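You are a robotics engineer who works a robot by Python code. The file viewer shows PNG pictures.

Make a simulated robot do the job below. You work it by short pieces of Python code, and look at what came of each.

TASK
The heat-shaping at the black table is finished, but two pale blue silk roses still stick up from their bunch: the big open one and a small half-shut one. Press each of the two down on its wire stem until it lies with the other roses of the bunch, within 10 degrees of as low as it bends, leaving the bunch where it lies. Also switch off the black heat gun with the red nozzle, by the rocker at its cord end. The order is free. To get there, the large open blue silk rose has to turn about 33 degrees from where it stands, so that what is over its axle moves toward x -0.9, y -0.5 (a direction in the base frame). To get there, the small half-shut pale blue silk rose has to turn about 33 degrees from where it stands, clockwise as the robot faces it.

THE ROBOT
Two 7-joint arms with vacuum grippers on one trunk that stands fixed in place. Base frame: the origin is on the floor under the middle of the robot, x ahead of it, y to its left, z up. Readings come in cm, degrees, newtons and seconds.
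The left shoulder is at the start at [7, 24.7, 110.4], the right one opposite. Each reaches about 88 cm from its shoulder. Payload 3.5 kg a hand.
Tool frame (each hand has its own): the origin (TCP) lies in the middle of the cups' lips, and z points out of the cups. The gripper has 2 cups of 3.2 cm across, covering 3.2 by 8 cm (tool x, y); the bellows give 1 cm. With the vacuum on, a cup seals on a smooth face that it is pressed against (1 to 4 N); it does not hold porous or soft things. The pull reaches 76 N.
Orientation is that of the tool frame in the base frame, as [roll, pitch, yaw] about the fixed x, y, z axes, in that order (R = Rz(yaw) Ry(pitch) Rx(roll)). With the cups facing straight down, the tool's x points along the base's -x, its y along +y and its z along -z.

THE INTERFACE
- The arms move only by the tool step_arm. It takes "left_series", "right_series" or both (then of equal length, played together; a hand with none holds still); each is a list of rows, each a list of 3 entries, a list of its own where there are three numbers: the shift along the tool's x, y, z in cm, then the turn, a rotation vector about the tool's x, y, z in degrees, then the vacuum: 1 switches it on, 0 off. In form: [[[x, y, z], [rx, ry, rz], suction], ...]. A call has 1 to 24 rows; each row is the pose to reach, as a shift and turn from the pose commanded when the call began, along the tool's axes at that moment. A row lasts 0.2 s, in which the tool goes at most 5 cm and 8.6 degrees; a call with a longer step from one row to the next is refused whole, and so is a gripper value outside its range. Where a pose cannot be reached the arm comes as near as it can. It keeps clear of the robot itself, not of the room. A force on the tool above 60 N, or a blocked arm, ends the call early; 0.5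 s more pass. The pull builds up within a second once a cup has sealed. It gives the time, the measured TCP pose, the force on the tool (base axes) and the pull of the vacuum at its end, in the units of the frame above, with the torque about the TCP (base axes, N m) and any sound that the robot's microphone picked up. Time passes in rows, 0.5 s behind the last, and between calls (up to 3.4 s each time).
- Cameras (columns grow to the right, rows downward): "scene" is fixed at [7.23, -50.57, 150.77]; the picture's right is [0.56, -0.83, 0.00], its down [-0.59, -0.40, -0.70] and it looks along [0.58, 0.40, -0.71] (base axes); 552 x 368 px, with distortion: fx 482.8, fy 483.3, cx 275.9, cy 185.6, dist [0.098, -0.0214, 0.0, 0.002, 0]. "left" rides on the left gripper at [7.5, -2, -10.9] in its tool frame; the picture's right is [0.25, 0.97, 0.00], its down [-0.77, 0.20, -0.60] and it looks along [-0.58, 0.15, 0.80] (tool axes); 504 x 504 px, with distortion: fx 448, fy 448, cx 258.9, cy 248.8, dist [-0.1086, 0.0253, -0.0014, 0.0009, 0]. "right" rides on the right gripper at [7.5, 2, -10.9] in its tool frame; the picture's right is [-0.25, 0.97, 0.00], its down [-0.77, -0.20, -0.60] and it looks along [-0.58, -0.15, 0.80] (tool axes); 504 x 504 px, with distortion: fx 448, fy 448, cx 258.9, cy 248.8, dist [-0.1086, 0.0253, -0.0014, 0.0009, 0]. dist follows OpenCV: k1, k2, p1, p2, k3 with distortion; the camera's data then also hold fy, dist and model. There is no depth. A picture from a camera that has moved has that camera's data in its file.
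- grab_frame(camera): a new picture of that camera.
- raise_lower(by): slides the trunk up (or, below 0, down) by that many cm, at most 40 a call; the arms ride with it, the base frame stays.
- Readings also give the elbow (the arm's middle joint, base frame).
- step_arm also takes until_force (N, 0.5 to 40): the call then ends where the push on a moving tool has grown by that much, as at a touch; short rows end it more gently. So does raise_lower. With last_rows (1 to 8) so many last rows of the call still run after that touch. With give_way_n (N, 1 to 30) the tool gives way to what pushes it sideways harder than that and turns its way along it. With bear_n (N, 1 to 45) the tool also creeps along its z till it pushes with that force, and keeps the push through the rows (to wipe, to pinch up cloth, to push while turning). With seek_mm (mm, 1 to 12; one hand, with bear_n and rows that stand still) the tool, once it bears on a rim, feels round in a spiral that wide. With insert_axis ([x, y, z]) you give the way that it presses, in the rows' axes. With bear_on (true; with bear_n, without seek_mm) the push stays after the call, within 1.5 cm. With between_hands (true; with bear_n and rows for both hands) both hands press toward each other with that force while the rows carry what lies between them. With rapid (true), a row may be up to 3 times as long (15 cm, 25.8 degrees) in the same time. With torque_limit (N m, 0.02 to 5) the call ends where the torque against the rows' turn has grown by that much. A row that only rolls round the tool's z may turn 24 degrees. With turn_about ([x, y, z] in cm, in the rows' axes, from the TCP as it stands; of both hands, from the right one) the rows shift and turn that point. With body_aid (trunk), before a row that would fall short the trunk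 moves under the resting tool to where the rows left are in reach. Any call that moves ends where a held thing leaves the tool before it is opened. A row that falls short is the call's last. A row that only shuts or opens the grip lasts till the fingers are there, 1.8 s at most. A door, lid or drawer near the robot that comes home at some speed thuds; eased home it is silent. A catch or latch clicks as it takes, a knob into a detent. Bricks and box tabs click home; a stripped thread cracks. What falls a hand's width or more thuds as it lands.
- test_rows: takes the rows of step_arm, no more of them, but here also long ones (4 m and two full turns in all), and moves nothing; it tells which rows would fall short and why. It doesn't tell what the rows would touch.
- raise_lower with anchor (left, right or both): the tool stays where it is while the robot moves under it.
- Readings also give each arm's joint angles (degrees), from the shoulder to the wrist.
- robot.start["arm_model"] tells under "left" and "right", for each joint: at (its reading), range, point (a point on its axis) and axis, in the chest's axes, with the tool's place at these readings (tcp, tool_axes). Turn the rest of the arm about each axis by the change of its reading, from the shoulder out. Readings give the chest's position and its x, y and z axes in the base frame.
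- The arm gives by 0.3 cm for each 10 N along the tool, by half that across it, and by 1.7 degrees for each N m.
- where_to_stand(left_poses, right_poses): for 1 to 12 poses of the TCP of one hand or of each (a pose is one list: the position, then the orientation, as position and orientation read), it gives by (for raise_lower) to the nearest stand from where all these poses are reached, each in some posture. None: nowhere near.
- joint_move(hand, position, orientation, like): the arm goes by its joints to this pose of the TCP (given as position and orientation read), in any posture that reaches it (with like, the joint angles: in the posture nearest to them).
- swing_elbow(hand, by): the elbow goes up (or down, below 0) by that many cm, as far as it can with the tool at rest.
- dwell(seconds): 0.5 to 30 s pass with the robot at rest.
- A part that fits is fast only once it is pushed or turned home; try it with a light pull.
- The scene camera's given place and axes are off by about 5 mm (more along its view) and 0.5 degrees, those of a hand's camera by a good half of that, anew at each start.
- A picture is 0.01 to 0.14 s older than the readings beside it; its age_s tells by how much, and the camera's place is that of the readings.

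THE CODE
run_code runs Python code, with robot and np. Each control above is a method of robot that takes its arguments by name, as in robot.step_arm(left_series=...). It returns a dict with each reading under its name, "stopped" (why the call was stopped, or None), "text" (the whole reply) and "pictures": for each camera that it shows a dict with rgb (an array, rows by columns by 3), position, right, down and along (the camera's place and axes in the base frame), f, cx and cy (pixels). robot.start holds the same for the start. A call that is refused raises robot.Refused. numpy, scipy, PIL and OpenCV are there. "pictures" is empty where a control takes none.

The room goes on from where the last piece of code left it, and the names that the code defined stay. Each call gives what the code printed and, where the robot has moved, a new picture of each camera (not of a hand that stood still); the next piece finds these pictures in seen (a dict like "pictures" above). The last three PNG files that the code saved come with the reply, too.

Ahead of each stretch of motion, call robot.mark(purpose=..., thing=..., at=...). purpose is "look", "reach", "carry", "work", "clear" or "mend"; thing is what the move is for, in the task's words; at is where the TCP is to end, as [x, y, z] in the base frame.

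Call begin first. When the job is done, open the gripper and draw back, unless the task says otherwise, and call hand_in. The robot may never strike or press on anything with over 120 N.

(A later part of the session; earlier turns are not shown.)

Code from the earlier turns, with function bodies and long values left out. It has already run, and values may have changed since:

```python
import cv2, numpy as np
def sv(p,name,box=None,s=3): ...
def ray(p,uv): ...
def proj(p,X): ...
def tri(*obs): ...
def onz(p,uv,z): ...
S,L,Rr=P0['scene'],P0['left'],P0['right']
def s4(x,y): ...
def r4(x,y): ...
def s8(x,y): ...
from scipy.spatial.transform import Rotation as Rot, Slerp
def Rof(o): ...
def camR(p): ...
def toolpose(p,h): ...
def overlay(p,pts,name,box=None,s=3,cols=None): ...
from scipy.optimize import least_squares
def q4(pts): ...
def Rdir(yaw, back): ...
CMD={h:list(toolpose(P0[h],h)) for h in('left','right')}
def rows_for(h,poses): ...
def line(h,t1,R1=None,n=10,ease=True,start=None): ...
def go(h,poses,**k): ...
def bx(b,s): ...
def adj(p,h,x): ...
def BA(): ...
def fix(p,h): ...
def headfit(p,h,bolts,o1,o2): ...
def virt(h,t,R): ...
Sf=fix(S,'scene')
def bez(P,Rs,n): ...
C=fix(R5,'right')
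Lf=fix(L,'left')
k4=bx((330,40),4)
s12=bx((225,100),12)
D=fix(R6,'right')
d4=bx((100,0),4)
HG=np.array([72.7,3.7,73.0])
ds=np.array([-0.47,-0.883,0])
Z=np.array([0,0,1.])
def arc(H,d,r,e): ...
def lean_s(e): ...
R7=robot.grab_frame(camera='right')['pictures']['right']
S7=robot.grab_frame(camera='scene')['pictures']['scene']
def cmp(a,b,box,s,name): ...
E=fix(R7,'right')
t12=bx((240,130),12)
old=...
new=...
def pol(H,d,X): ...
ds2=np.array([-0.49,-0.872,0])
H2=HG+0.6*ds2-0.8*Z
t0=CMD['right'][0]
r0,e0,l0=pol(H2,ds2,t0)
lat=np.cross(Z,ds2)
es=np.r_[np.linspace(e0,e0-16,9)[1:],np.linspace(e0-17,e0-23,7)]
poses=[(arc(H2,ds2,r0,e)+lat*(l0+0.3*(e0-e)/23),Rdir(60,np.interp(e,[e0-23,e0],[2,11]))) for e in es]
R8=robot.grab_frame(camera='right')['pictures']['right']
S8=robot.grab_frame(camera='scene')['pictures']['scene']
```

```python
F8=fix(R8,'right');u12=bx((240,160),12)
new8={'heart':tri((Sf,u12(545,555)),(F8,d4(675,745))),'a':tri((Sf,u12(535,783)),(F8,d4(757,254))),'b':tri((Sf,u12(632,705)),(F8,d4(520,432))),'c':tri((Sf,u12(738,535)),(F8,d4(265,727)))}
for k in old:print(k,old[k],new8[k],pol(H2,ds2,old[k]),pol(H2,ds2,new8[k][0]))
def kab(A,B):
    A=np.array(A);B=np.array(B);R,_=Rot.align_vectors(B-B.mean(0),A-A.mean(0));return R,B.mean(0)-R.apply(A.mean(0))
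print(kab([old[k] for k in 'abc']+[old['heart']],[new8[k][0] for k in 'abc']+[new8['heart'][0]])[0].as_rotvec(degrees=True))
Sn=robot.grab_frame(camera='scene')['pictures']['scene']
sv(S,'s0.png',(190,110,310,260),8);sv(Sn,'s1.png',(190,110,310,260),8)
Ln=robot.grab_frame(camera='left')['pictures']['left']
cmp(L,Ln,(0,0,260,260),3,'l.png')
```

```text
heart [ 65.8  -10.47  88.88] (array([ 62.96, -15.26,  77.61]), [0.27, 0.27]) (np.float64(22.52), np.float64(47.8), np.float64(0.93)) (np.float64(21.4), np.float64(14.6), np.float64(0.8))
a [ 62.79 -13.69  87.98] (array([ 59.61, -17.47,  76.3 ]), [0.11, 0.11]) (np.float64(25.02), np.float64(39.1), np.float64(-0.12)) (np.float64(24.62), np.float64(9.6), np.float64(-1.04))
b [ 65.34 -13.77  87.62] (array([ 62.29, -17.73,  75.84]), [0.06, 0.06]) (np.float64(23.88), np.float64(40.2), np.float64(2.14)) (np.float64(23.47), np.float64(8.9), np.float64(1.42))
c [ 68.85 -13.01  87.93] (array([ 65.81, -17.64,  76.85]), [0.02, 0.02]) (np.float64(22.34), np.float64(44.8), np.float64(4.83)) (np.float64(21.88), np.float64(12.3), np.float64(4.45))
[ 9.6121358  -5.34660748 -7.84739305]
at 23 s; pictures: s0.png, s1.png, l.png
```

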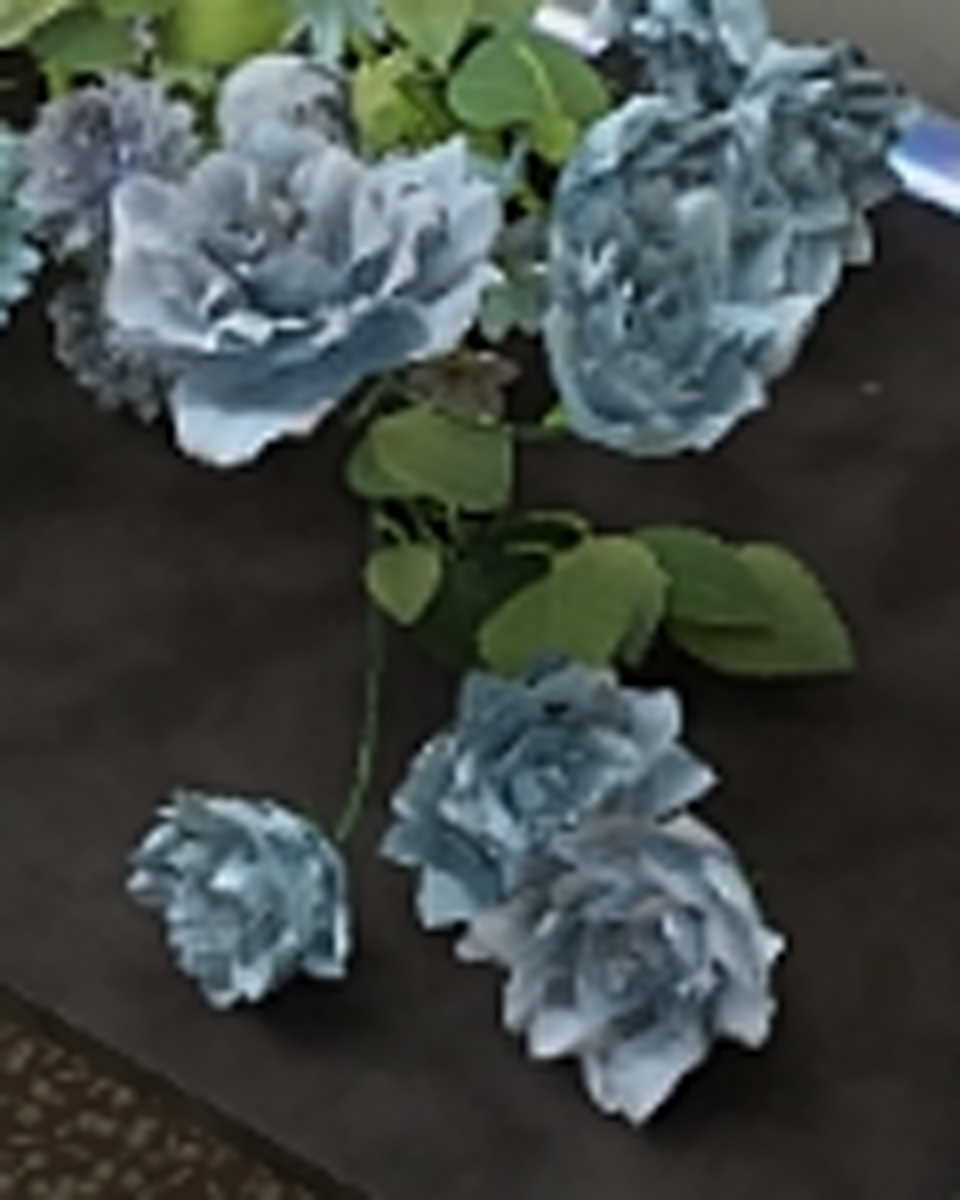

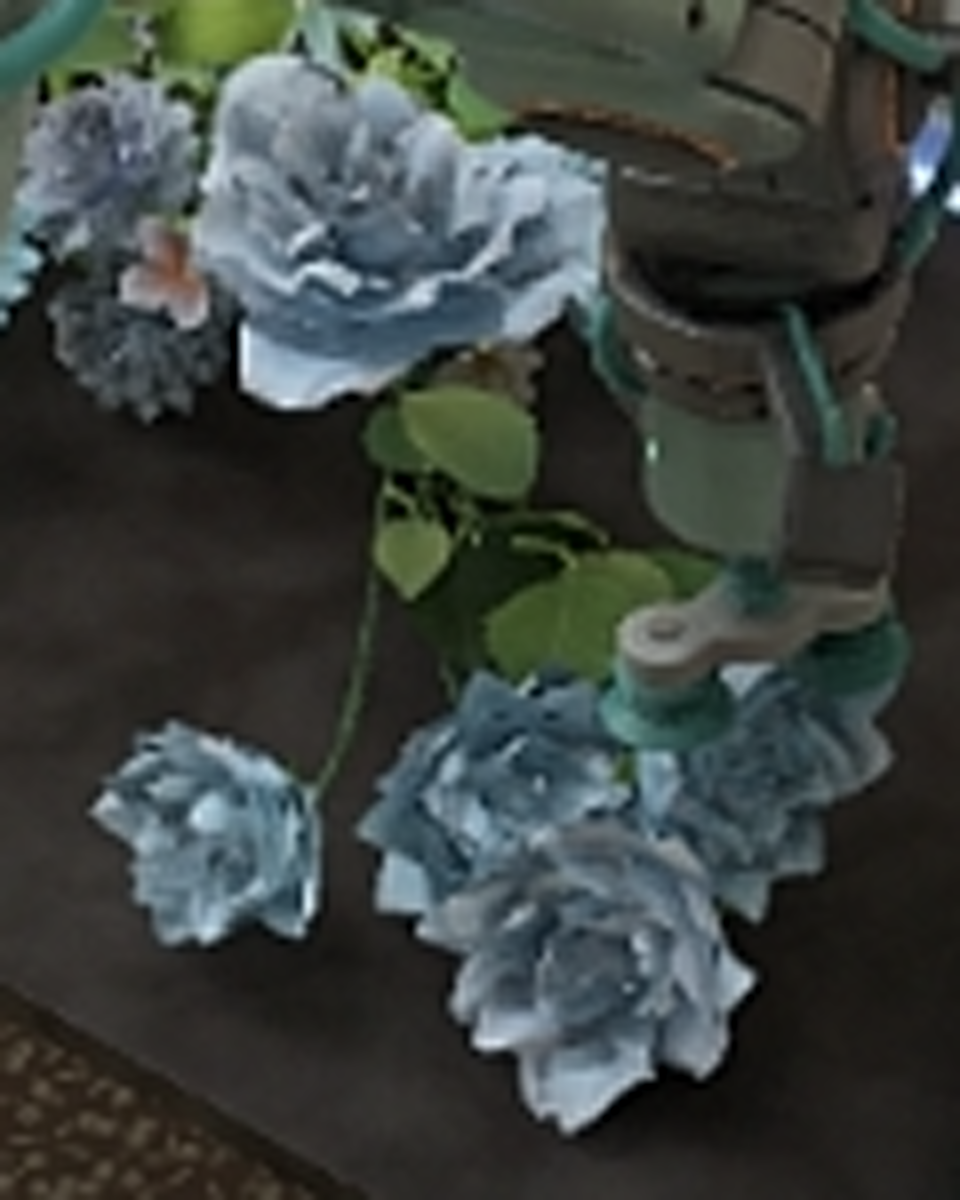

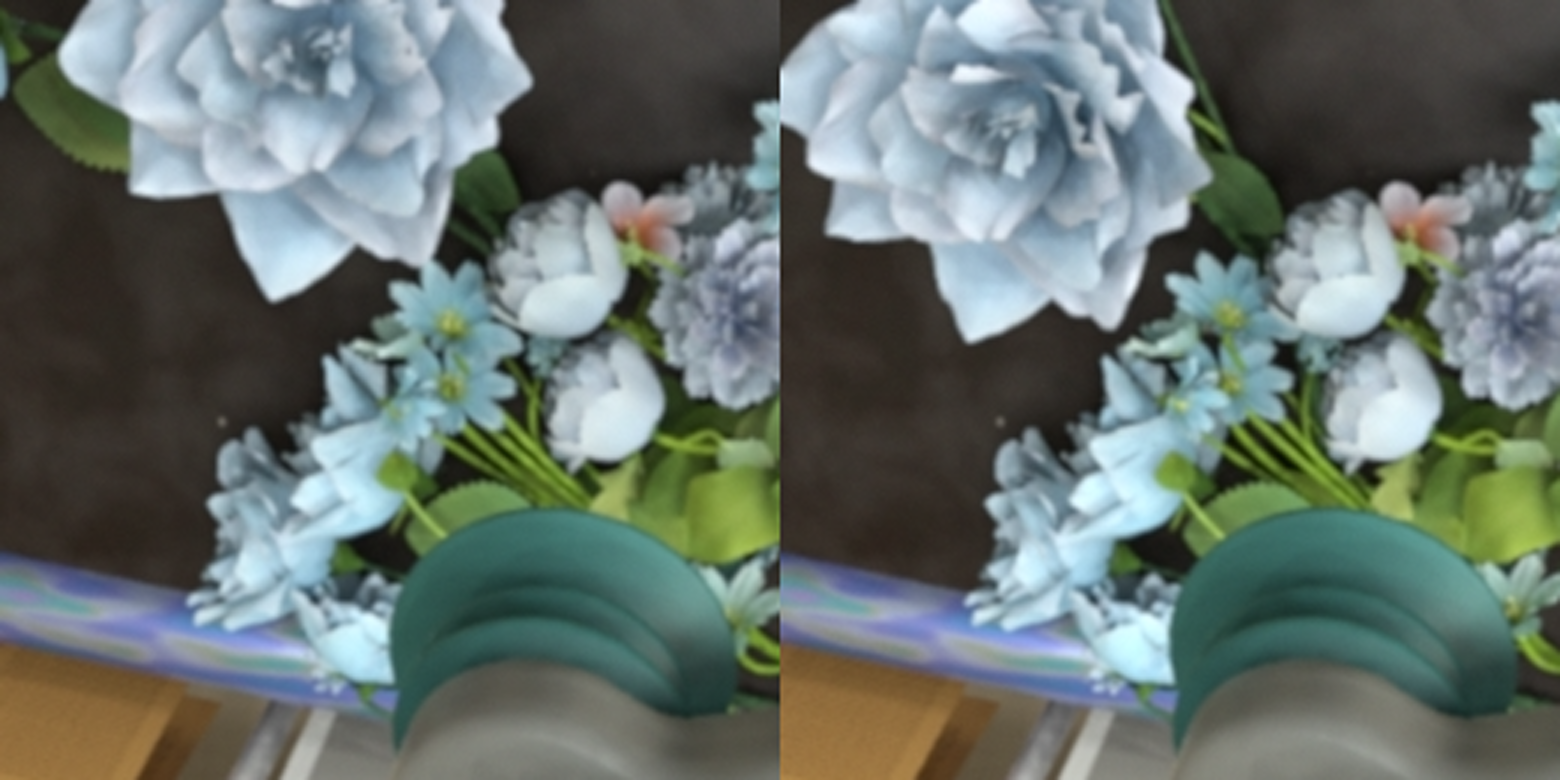

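```python
z8=bx((190,110),8);l3=bx((0,0),3);Lnf=fix(Ln,'left')
# bunch features: initial observations, later observations, rough height
BF={'bigtipL1':([(Lf,l3(275,300)),(Sf,z8(462,140))],[(Lnf,l3(190,341))],87),
    'bigtipL2':([(Lf,l3(530,82))],[(Lnf,l3(432,175))],87),
    'bigheart':([(Lf,l3(343,88)),(Sf,z8(283,215))],[(Lnf,l3(240,168)),(Sf,z8(390,180))],87.5),
    'bigtipL3':([(Lf,l3(130,192))],[(Lnf,l3(48,237))],87),
    'bigtipS':([(Sf,z8(225,465)),(D,(441,126))],[(Sf,z8(285,410))],85),
    'ns1':([(Sf,z8(130,880))],[(Sf,z8(95,805))],76),
    'ns2':([(Sf,z8(345,972)),(C,k4(278,490))],[(Sf,z8(305,937))],76),
    'nsstem':([(Sf,z8(340,840)),(C,k4(375,690))],[(Sf,z8(318,795))],74),
    'r2a':([(Sf,z8(640,1122))],[(Sf,z8(570,1133))],76.5),
    'r2b':([(Sf,z8(783,945))],[(Sf,z8(755,980))],77.5),
    'r2c':([(Sf,z8(458,950))],[(Sf,z8(415,935))],77.5),
    'r2d':([(Sf,z8(765,1047))],[(Sf,z8(708,1078))],76.5),
    'r1a':([(Sf,z8(383,850)),(D,d4(1090,207))],[(Sf,z8(360,830))],76),
    'leaf':([(Sf,z8(402,578)),(C,k4(457,1065))],[(Sf,z8(412,555)),(F8,(398,355))],74.4)}
for k,v in BF.items():
    if len(v[0])>1:print(k,tri(*v[0]))
names=list(BF);X0=np.array([onz(*BF[k][0][0],BF[k][2]) for k in names]);c0=np.array([62,-5,74.])
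def Tb(x,P):return Rot.from_rotvec(x[:3],degrees=True).apply(P-c0)+c0+x[3:6]
def res(x):
    out=[]
    for k,X in zip(names,x[6:].reshape(-1,3)):
        a,b,z=BF[k]
        for p,uv in a:out+=list(proj(p,X)[0]-uv)
        for p,uv in b:out+=list(proj(p,Tb(x,X))[0]-uv)
        out.append((X[2]-z)/1.5)
    return out
rb=least_squares(res,np.r_[np.zeros(6),X0.ravel()],loss='soft_l1');print(rb.x[:6].round(2),rb.cost)
axs=np.cross(Z,ds2)
def bend(X,H,ax,th):return Rot.from_rotvec(ax*th,degrees=True).apply(X-H)+H
o8={'a':(u12(535,783),d4(757,254)),'b':(u12(632,705),d4(520,432)),'c':(u12(738,535),d4(265,727))}
def res2(x):
    out=[];H=H2+x[2]*ds2+x[3]*Z;ax=Rot.from_euler('z',x[4],degrees=True).apply(axs)
    for k in 'abc':
        out+=list(bend(old[k],H,ax,x[0])-new[k][0])+list(Tb(rb.x,bend(old[k],H,ax,x[1]))-new8[k][0])
    return np.r_[np.array(out)/.15,x[2]/2,x[3]/2,x[4]/5]
r2=least_squares(res2,[11,28,0,0,0]);print(r2.x.round(2),r2.fun.round(1))
print('hinge moved',Tb(rb.x,HG)-HG)
```

```text
bigtipL1 (array([70.6 , -0.81, 86.24]), [0.05, 0.05])
bigheart (array([64.72,  0.64, 86.93]), [0.1, 0.1])
bigtipS (array([58.22, -2.62, 85.05]), [0.01, 0.01])
ns2 (array([53.36, -9.35, 74.97]), [0.03, 0.03])
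nsstem (array([57.32, -6.04, 74.08]), [0.04, 0.04])
r1a (array([56.74, -8.01, 75.52]), [0.02, 0.02])
leaf (array([65.43, -2.02, 74.76]), [0.0, 0.0])
[ 8.67  8.46 -5.06 -0.15  0.35  0.67] 8.049734381104203
[12.41 29.52  1.1   1.76  0.28] [ 0.8  1.5 -1.5  0.3 -0.1 -1.1  1.2  1.7 -0.9 -0.6 -0.4  1.   1.4  1.
 -0.2 -0.9 -1.8  0.6  0.5  0.9  0.1]
hinge moved [ 0.41190618 -0.44272974  0.30450982]
at 23 s; pictures: none, as the robot has not moved
```

```python
t0,R0=CMD['right'];w=np.array([54,-26,102.]);Rw=Rdir(40,8)
a=t0+np.array([0.3,0.5,3.0])
poses=line('right',a,n=3,ease=False)+bez([a,a+np.array([0,0,12]),w],[R0,Rw],9)
tr=robot.test_rows(right_series=rows_for('right',poses))['text'];print(tr)
if 'every row' in tr:
    robot.mark(purpose='clear',thing='small half-shut pale blue silk rose',at=list(map(float,w)))
    r=go('right',poses)
    R9=robot.grab_frame(camera='right')['pictures']['right'];S9=robot.grab_frame(camera='scene')['pictures']['scene'];L9=robot.grab_frame(camera='left')['pictures']['left']
    sv(S9,'s1.png',(190,110,310,260),8);cmp(L,L9,(0,0,260,260),3,'l.png')
```

```text
every row is in reach
t: 26.2
left_position: [63.2, 11.4, 110.92]
left_orientation: [179.9, 0.0, 180.0]
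left_wrist_force: [0.0, 0.3, 0.3]
left_wrist_torque: [0.04, 0.02, -0.01]
left_pull: 0.0
left_joint angles: [141.5, -7.7, 13.5, 66.9, 9.0, -73.8, 6.6]
left_elbow: [31.32, 18.84, 136.25]
right_position: [53.73, -26.15, 101.91]
right_orientation: [179.8, -7.4, -139.9]
right_wrist_force: [0.2, -0.7, 0.3]
right_wrist_torque: [0.02, -0.01, -0.01]
right_pull: 0.1
right_joint angles: [149.1, -6.0, -7.0, 98.8, -7.0, -56.2, -37.8]
right_elbow: [27.91, -21.48, 139.54]
right joints allow a turn about the tool's z of: [250.0, -100.0]
trunk travel left (down, up): [-60.0, 24.0]
chest position: [0.02, 0.0, 110.49]
chest axes: [[1.0, 0.0, 0.0], [0.0, 1.0, 0.0], [0.0, 0.0, 1.0]]
at 26 s; pictures: scene, right, s1.png, l.png
```

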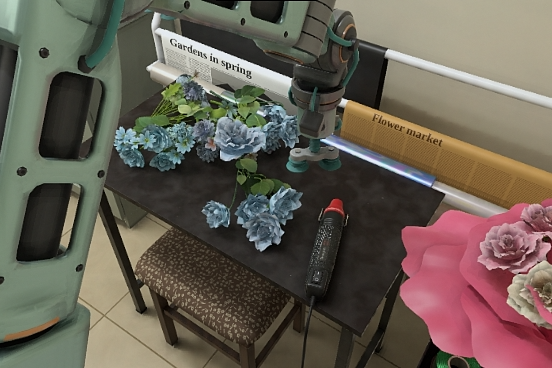

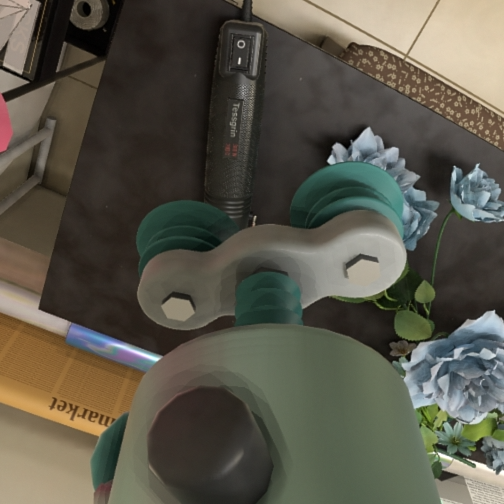

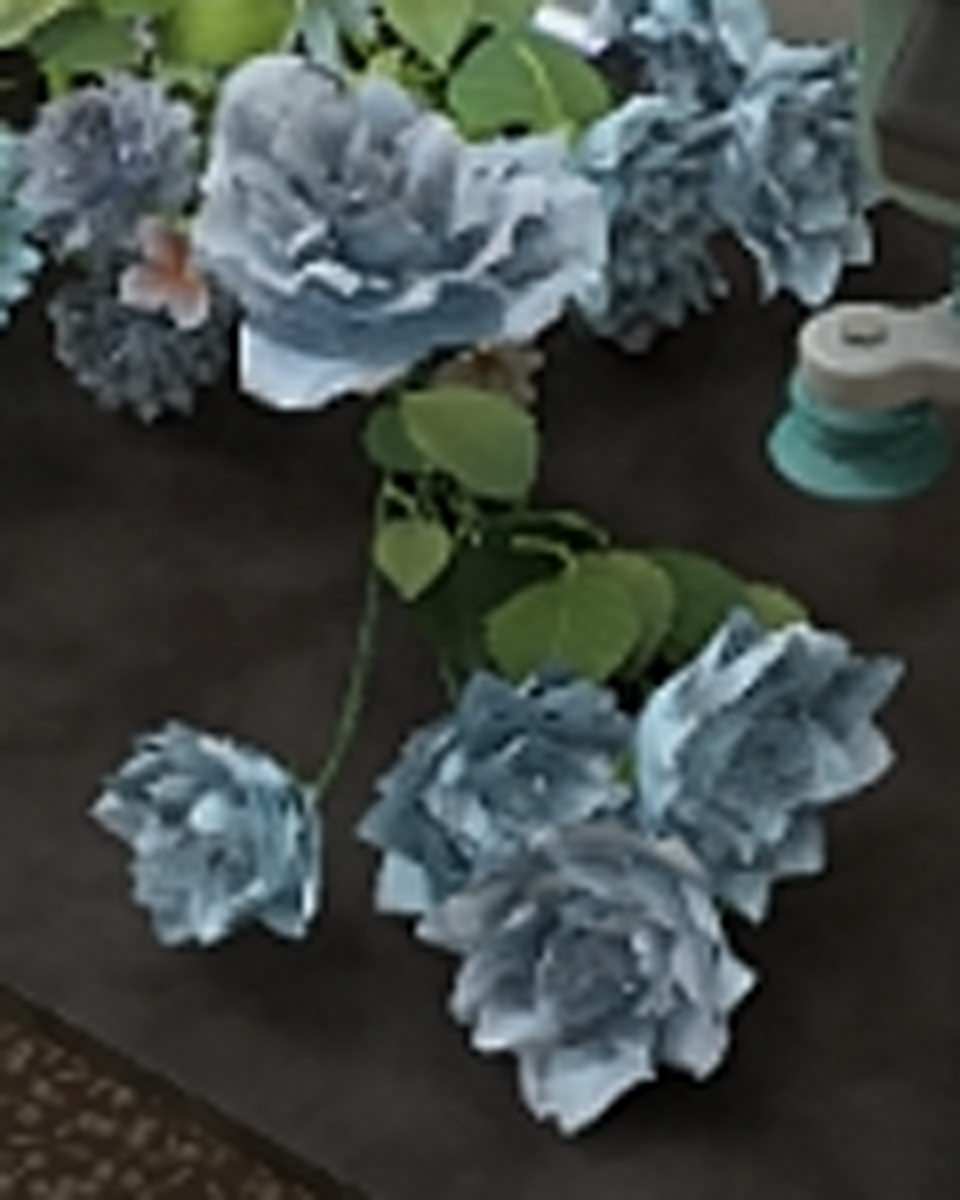

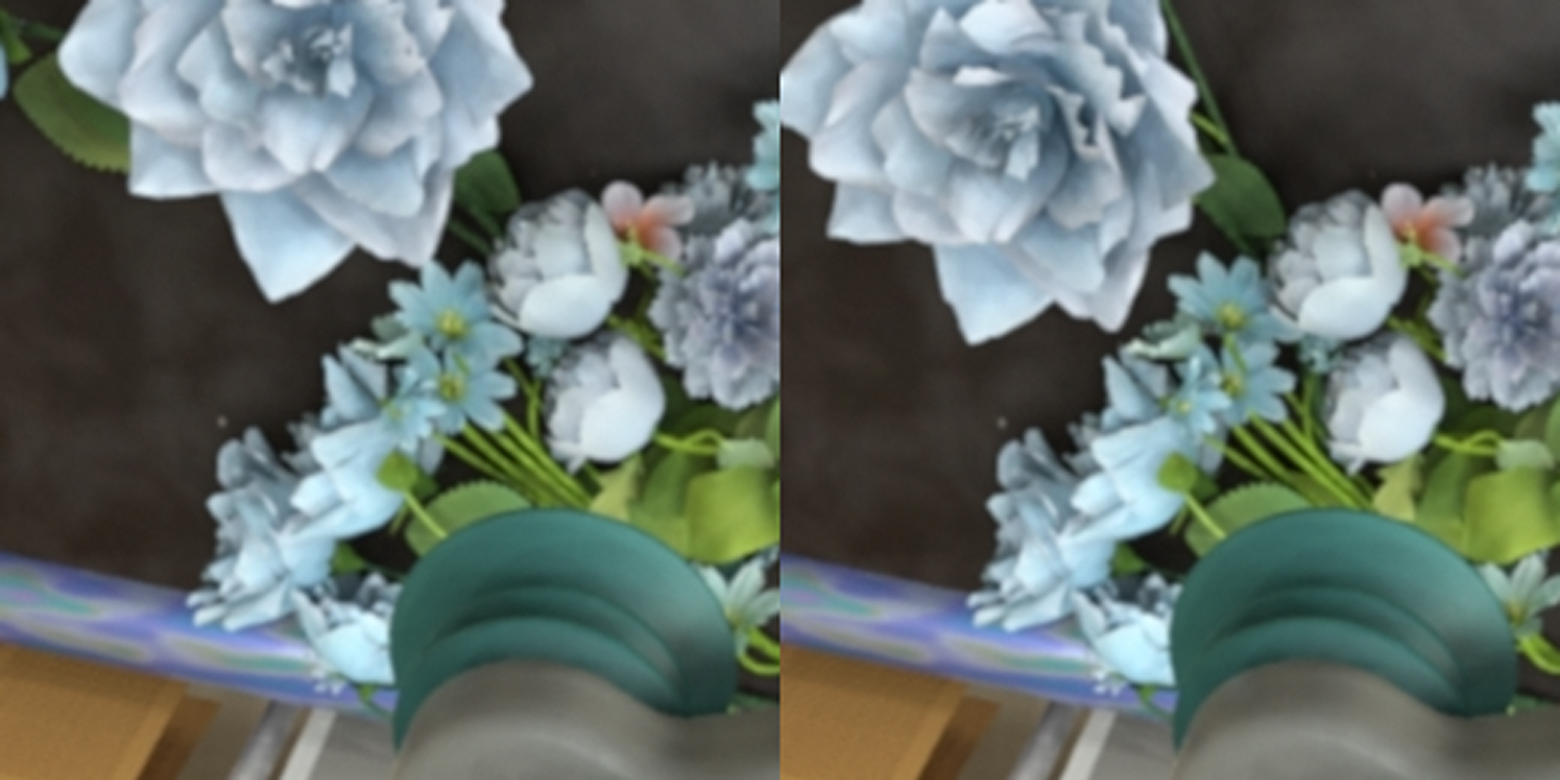

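```python
BX=dict(zip(names,rb.x[6:].reshape(-1,3)))
db=np.array([-0.87,-0.49,0]);db/=np.linalg.norm(db);axb=np.cross(Z,db);HB=np.array([72.7,4.0,73.5])
hb=np.array([64.2,0.2,87.3])
for th_ in(0,11,22,33):
    X=bend(hb,HB,axb,th_);print(th_,X.round(1),Tb(rb.x,X).round(1))
L9f=fix(L9,'left');print(tri((L9f,l3(228,135)),(Sf,z8(372,185)),(fix(R9,'right'),(470,362))))
w=np.array([67.5,0.3,98.5]);Rw=Rdir(25,16)
poses=bez([CMD['left'][0],[66,4,107],w],[CMD['left'][1],Rw],8)
tr=robot.test_rows(left_series=rows_for('left',poses+[(np.array([66.3,-1,88]),Rdir(25,14)),(np.array([62,-2,84]),Rdir(25,5)),(np.array([58.5,-3,78]),Rdir(25,-5))]))['text'];print(tr)
print(proj(virt('left',w,Rw),[Tb(rb.x,hb)]))
if 'every row' in tr:
    robot.mark(purpose='reach',thing='large open blue silk rose',at=list(map(float,w)))
    r=go('left',poses)
    L10=robot.grab_frame(camera='left')['pictures']['left'];R10=robot.grab_frame(camera='right')['pictures']['right']
    sv(L10,'l.png',(80,0,420,260),3.5);sv(R10,'r.png',(380,280,504,440),8)
```

```text
0 [64.2  0.2 87.3] [66.4 -1.8 88.1]
11 [62.1 -1.  85.3] [63.9 -2.5 86.3]
22 [60.3 -2.  82.8] [61.7 -2.9 84. ]
33 [59.  -2.8 80. ] [59.9 -3.1 81.3]
(array([65.73, -1.7 , 87.33]), [0.53, 0.82, 1.22])
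every row is in reach
[[231.98188144 122.57890974]]
t: 28.3
left_position: [67.43, 0.24, 98.38]
left_orientation: [-179.9, -16.0, -155.0]
left_wrist_force: [0.3, -0.1, 0.3]
left_wrist_torque: [0.01, 0.02, 0.0]
left_pull: 0.2
left_joint angles: [104.0, -17.9, 14.9, 17.2, 10.4, -97.5, 36.4]
left_elbow: [40.47, 12.93, 116.07]
right_position: [53.74, -26.13, 101.89]
right_orientation: [179.8, -7.5, -140.0]
right_wrist_force: [-0.3, 0.7, -0.1]
right_wrist_torque: [0.02, -0.02, 0.02]
right_pull: 0.2
right_joint angles: [148.8, -6.1, -7.0, 98.8, -7.0, -56.0, -37.8]
right_elbow: [28.24, -21.23, 139.53]
left joints allow a turn about the tool's z of: [40.0, -140.0]
trunk travel left (down, up): [-60.0, 24.0]
chest position: [-0.03, 0.07, 110.7]
chest axes: [[1.0, 0.0, 0.0002], [0.0, 1.0, 0.0001], [-0.0002, -0.0001, 1.0]]
at 28 s; pictures: scene, left, l.png, r.png
```

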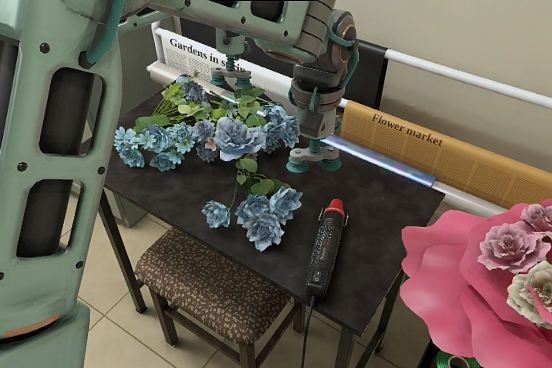

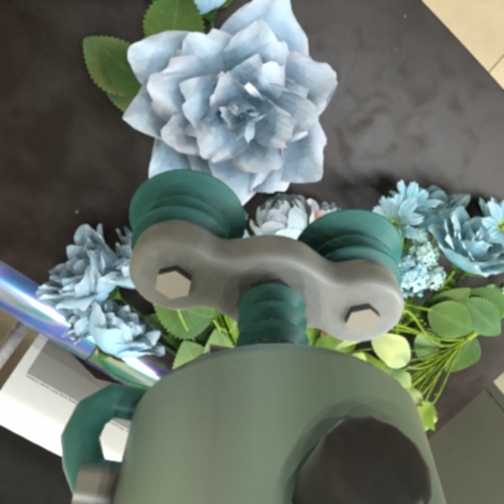

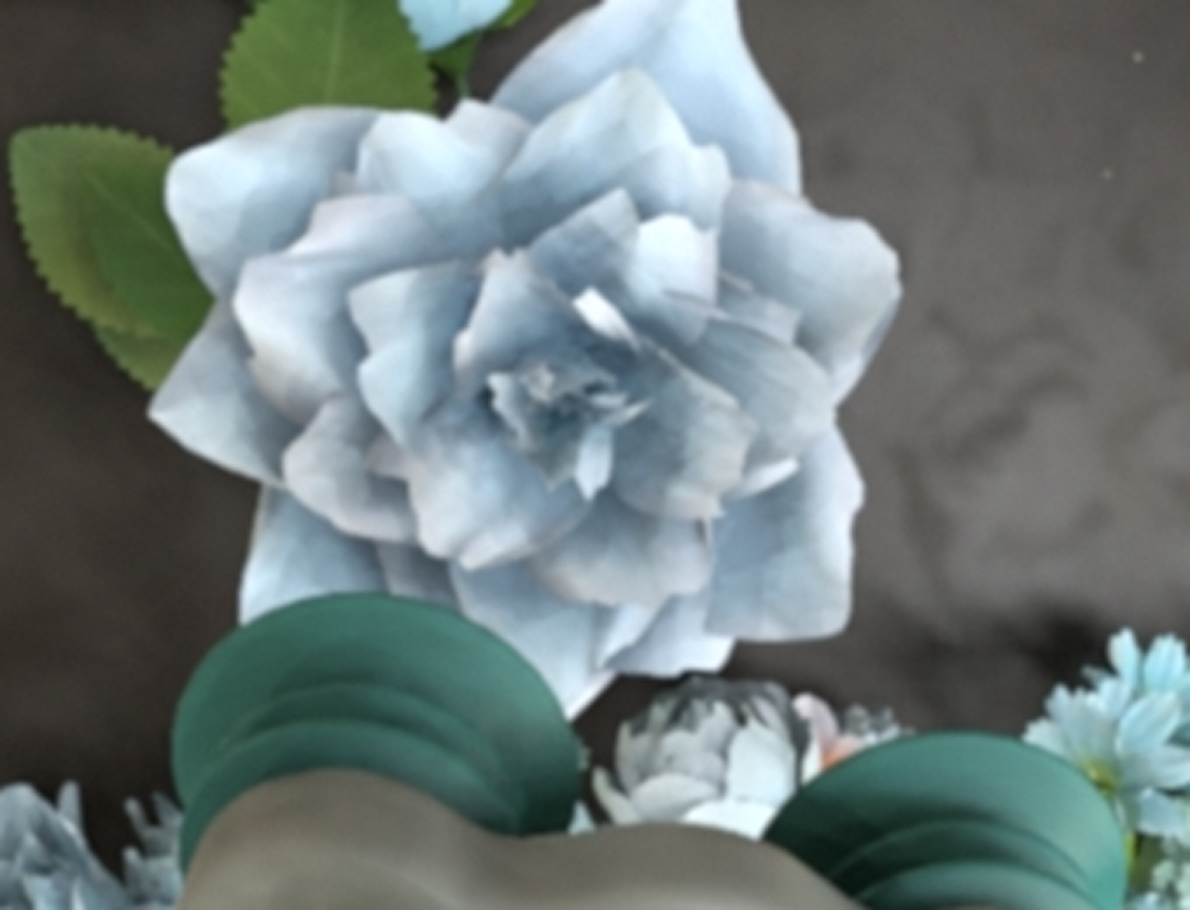

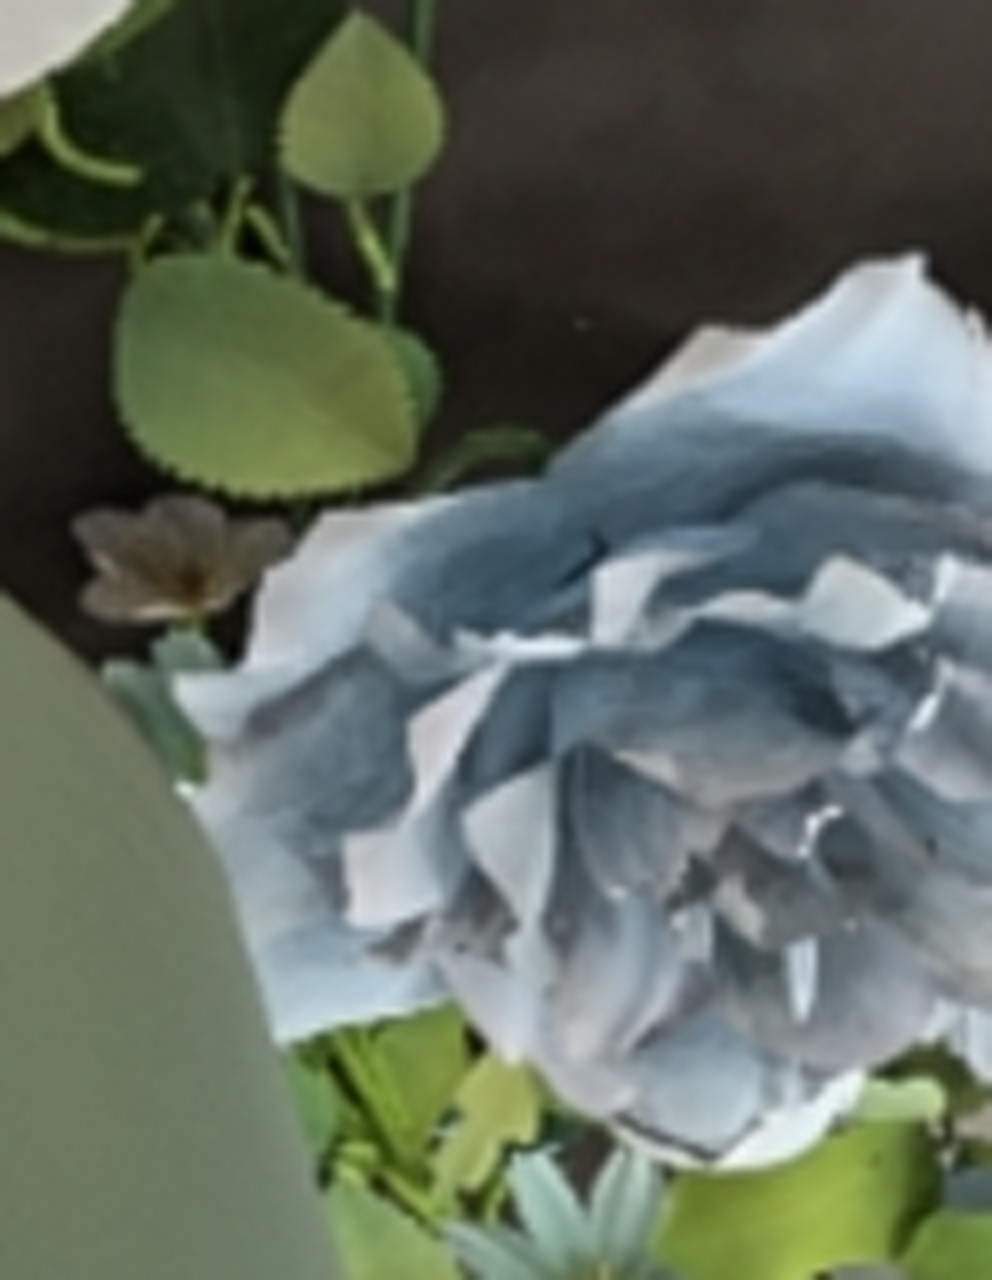

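```python
La=fix(L10,'left');Ra=fix(R10,'right');m=bx((80,0),3.5);n8=bx((380,280),8)
BG={'heart':[(La,m(588,497)),(Ra,n8(802,1020)),(L9f,l3(240,175))],
 'heart2':[(La,m(545,378)),(Ra,n8(735,893))],
 'white':[(La,m(665,217)),(Ra,n8(845,560))],
 'tipR':[(La,m(167,190)),(Ra,n8(177,678))],
 'tipR2':[(La,m(149,412)),(L9f,l3(48,237))],
 'tipin':[(La,m(350,292)),(Ra,n8(470,805))],
 'tipL':[(La,m(862,497)),(L9f,l3(432,175))],
 'tipOut':[(Sf,z8(245,385)),(Ra,n8(920,255))]}
BP={}
for k,v in BG.items():BP[k]=tri(*v)[0];print(k,tri(*v))
print(onz(La,m(565,400),88))
```

```text
heart (array([66.48, -0.83, 89.52]), [0.1, 0.12, 0.02])
heart2 (array([65.64, -2.22, 89.06]), [0.11, 0.11])
white (array([62.88, -2.13, 86.9 ]), [0.06, 0.06])
tipR (array([66.91, -7.73, 87.28]), [0.06, 0.06])
tipR2 (array([69.4 , -6.05, 88.23]), [0.11, 0.11])
tipin (array([66.34, -4.87, 88.36]), [0.03, 0.03])
tipL (array([64.85,  2.9 , 88.71]), [0.99, 0.99])
tipOut (array([60.83, -1.33, 84.5 ]), [0.46, 0.46])
[65.66 -1.7  88.  ]
at 28 s; pictures: none, as the robot has not moved
```

```python
def Tbi(x,P):return Rot.from_rotvec(x[:3],degrees=True).inv().apply(P-c0-x[3:6])+c0
Pb=Tbi(rb.x,np.array([66.0,-1.6,88.4]));print(Pb,pol(HB,db,Pb))
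def pathb(th_,f=None):
    if f is None:f=np.interp(th_,[0,6,33],[1,1,0.])
    return Tb(rb.x[:6]*f,bend(Pb,HB,axb,th_))
def Rb(th_):return Rdir(25,np.interp(th_,[0,33],[12,-8]))
for th_ in(0,8,16,24,33):print(th_,pathb(th_).round(1))
a=pathb(0)+np.array([.3,.15,2.2])
robot.mark(purpose='reach',thing='large open blue silk rose',at=list(map(float,a)))
r=go('left',line('left',a,Rdir(25,13),n=4))
poses=line('left',pathb(0),Rb(0),n=5,ease=False)+[(pathb(t),Rb(t)) for t in np.linspace(1.6,16,10)]
robot.mark(purpose='work',thing='large open blue silk rose',at=list(map(float,poses[-1][0])))
r=go('left',poses,until_force=4)
L11=robot.grab_frame(camera='left')['pictures']['left'];R11=robot.grab_frame(camera='right')['pictures']['right'];S11=robot.grab_frame(camera='scene')['pictures']['scene']
sv(S11,'s1.png',(190,110,310,260),8);sv(R11,'r.png',(380,240,504,440),6)
```

```text
[63.75518559  0.38256874 87.52690789] (np.float64(16.98), np.float64(55.7), np.float64(-1.24))
0 [66.  -1.6 88.4]
8 [64. -2. 87.]
16 [61.8 -2.1 85.1]
24 [60.  -2.3 82.9]
33 [58.4 -2.6 80.1]
t: 29.5
left_position: [66.43, -1.54, 90.47]
left_orientation: [-179.9, -13.0, -155.1]
left_wrist_force: [0.2, 1.6, 0.5]
left_wrist_torque: [-0.01, 0.01, 0.02]
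left_pull: 0.0
left_joint angles: [106.1, -18.0, 17.1, 34.4, 9.9, -79.9, 38.0]
left_elbow: [40.28, 12.45, 116.99]
right_position: [53.78, -26.13, 101.88]
right_orientation: [179.8, -7.5, -140.0]
right_wrist_force: [0.1, -0.7, 0.3]
right_wrist_torque: [-0.01, 0.02, 0.01]
right_pull: 0.1
right_joint angles: [149.1, -6.1, -7.0, 98.7, -7.0, -56.3, -37.8]
right_elbow: [28.09, -21.61, 139.46]
left joints allow a turn about the tool's z of: [250.0, -160.0]
trunk travel left (down, up): [-60.0, 24.0]
chest position: [0.17, -0.06, 110.43]
chest axes: [[1.0, 0.0, -0.0002], [0.0, 1.0, 0.0], [0.0002, 0.0, 1.0]]
t: 31.3
left_position: [66.15, -1.79, 88.76]
left_orientation: [-180.0, -11.7, -155.2]
left_wrist_force: [-2.2, 0.0, 2.1]
left_wrist_torque: [0.02, -0.01, 0.01]
left_pull: 0.1
left_joint angles: [105.7, -18.6, 16.7, 36.6, 10.4, -76.3, 37.9]
left_elbow: [40.02, 12.4, 116.68]
right_position: [53.73, -26.14, 101.9]
right_orientation: [179.8, -7.5, -140.0]
right_wrist_force: [0.2, 0.4, 0.2]
right_wrist_torque: [-0.04, 0.02, -0.03]
right_pull: 0.1
right_joint angles: [149.1, -6.1, -7.0, 98.7, -7.0, -56.3, -37.8]
right_elbow: [28.16, -21.13, 139.13]
left joints allow a turn about the tool's z of: [260.0, -160.0]
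trunk travel left (down, up): [-60.0, 24.0]
chest position: [0.12, -0.08, 110.43]
chest axes: [[1.0, 0.0, 0.0003], [0.0, 1.0, 0.0002], [-0.0003, -0.0002, 1.0]]
stopped in row 7 (left hand): the force on the tool changed by as much as was asked; the commanded pose now lies on the row's line, as far along as the tool got
at 31 s; pictures: scene, left, s1.png, r.png
```

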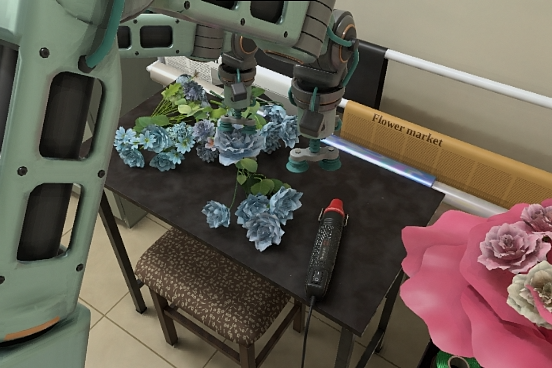

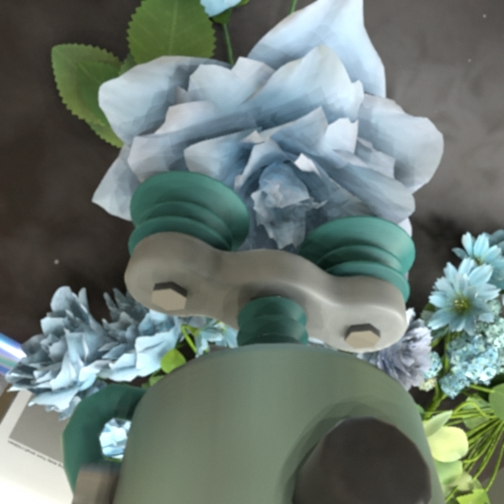

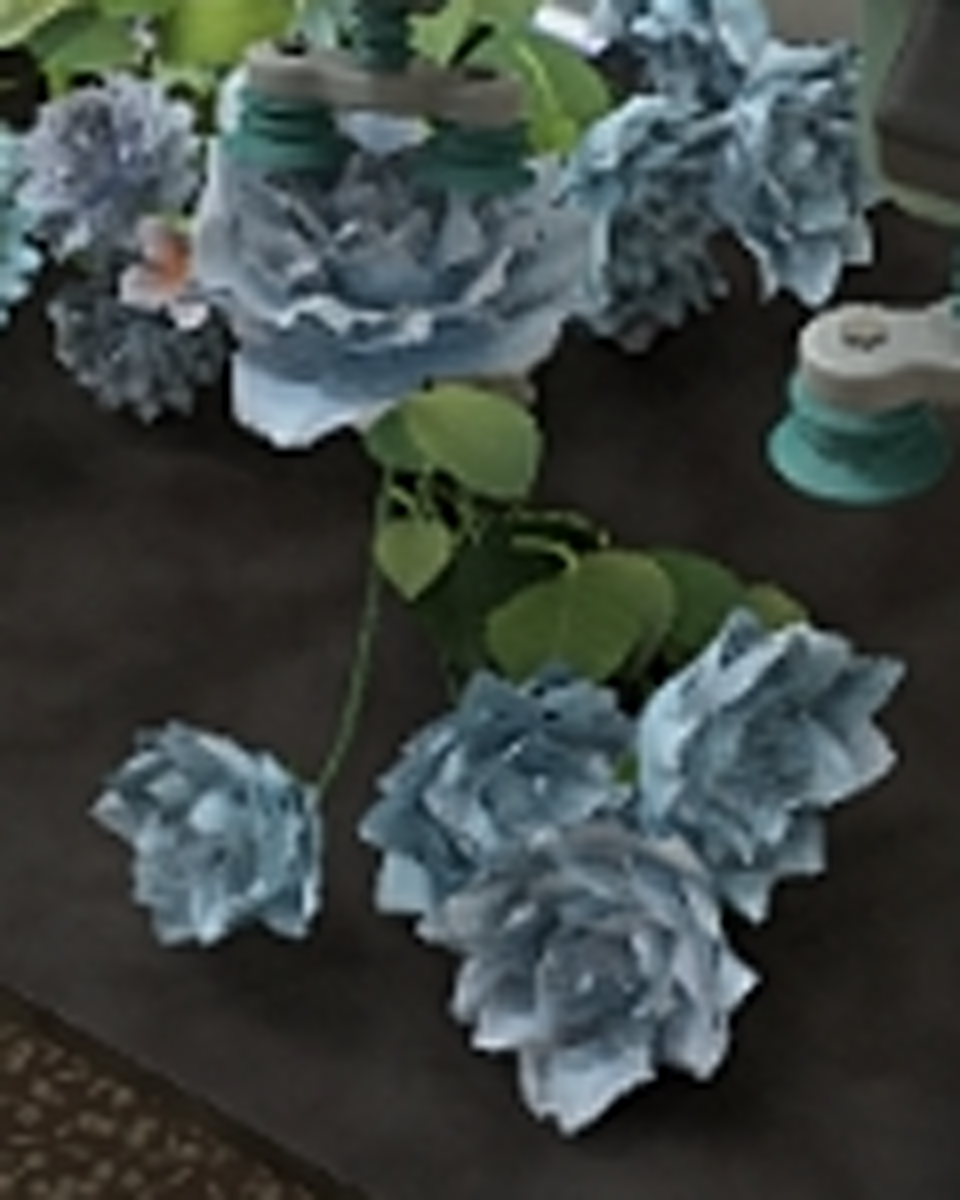

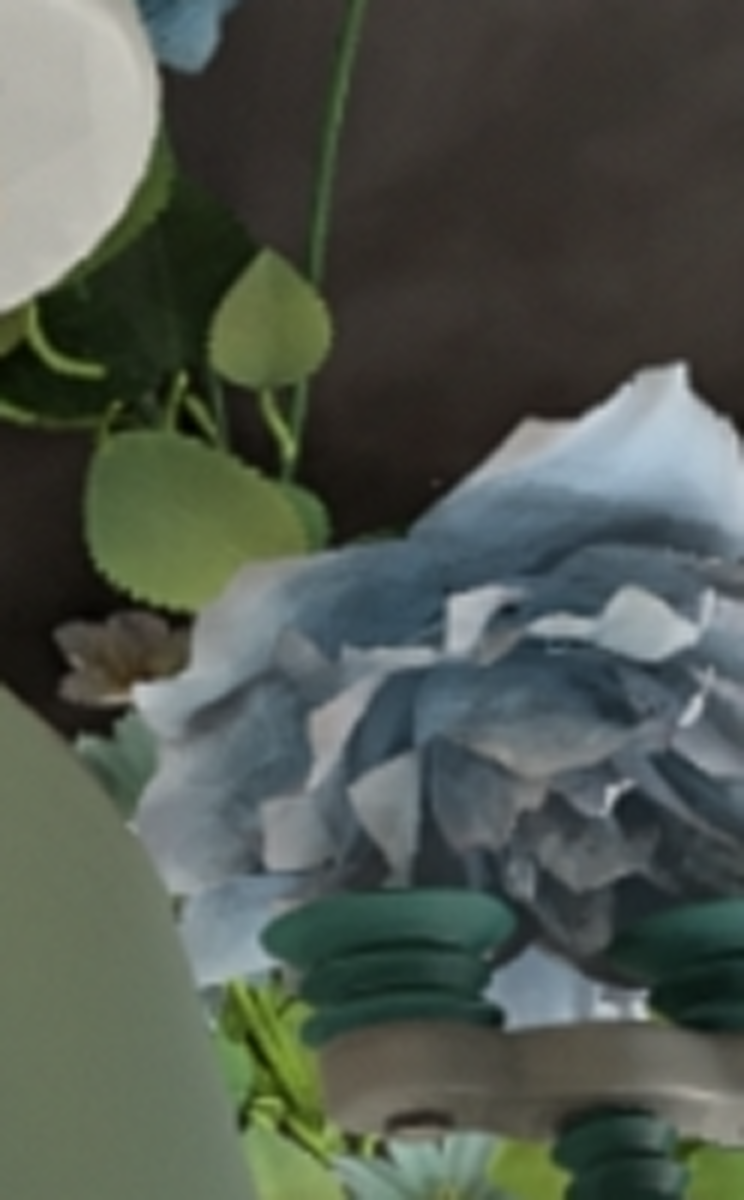

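```python
t0,R0=CMD['left'];print(t0)
Pc=Tbi(rb.x,t0);rc,ec,lc=pol(HB,db,Pc);print(rc,ec,lc)
def pathb2(dt):
    f=np.interp(dt,[0,6,30],[1,1,0.])
    X=arc(HB,db,rc+np.interp(dt,[0,4],[0,0.7]),ec-dt)+axb*lc
    return Tb(rb.x[:6]*f,X)
def Rb2(dt):return Rdir(25,np.interp(dt,[0,33],[11.7,-8]))
poses=[(pathb2(t),Rb2(t)) for t in np.linspace(1.8,18,10)]
print(poses[-1][0])
robot.mark(purpose='work',thing='large open blue silk rose',at=list(map(float,poses[-1][0])))
r=go('left',poses,until_force=5)
L12=robot.grab_frame(camera='left')['pictures']['left'];R12=robot.grab_frame(camera='right')['pictures']['right'];S12=robot.grab_frame(camera='scene')['pictures']['scene']
sv(S12,'s1.png',(190,110,310,260),8);sv(R12,'r.png',(380,200,504,400),6)
```

```text
[66.15 -1.79 88.76]
17.3 56.5 -1.08
[60.74125632 -2.5468674  85.36260412]
t: 34.5
left_position: [60.81, -2.32, 85.05]
left_orientation: [-180.0, -0.7, -154.8]
left_wrist_force: [0.2, -0.8, 0.7]
left_wrist_torque: [0.05, -0.03, -0.02]
left_pull: 0.1
left_joint angles: [118.0, -19.8, 21.9, 67.6, 15.1, -48.5, 41.2]
left_elbow: [37.7, 11.47, 123.34]
right_position: [53.77, -26.14, 101.88]
right_orientation: [179.8, -7.5, -140.0]
right_wrist_force: [0.3, 0.5, -0.2]
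right_wrist_torque: [0.0, 0.03, 0.02]
right_pull: 0.0
right_joint angles: [149.1, -6.1, -7.0, 98.7, -7.0, -56.3, -37.8]
right_elbow: [27.75, -21.47, 139.4]
left joints allow a turn about the tool's z of: [10.0, -180.0]
trunk travel left (down, up): [-60.0, 24.0]
chest position: [0.17, -0.07, 110.43]
chest axes: [[1.0, 0.0, -0.0002], [0.0, 1.0, 0.0001], [0.0002, -0.0001, 1.0]]
at 34 s; pictures: scene, left, s1.png, r.png
```

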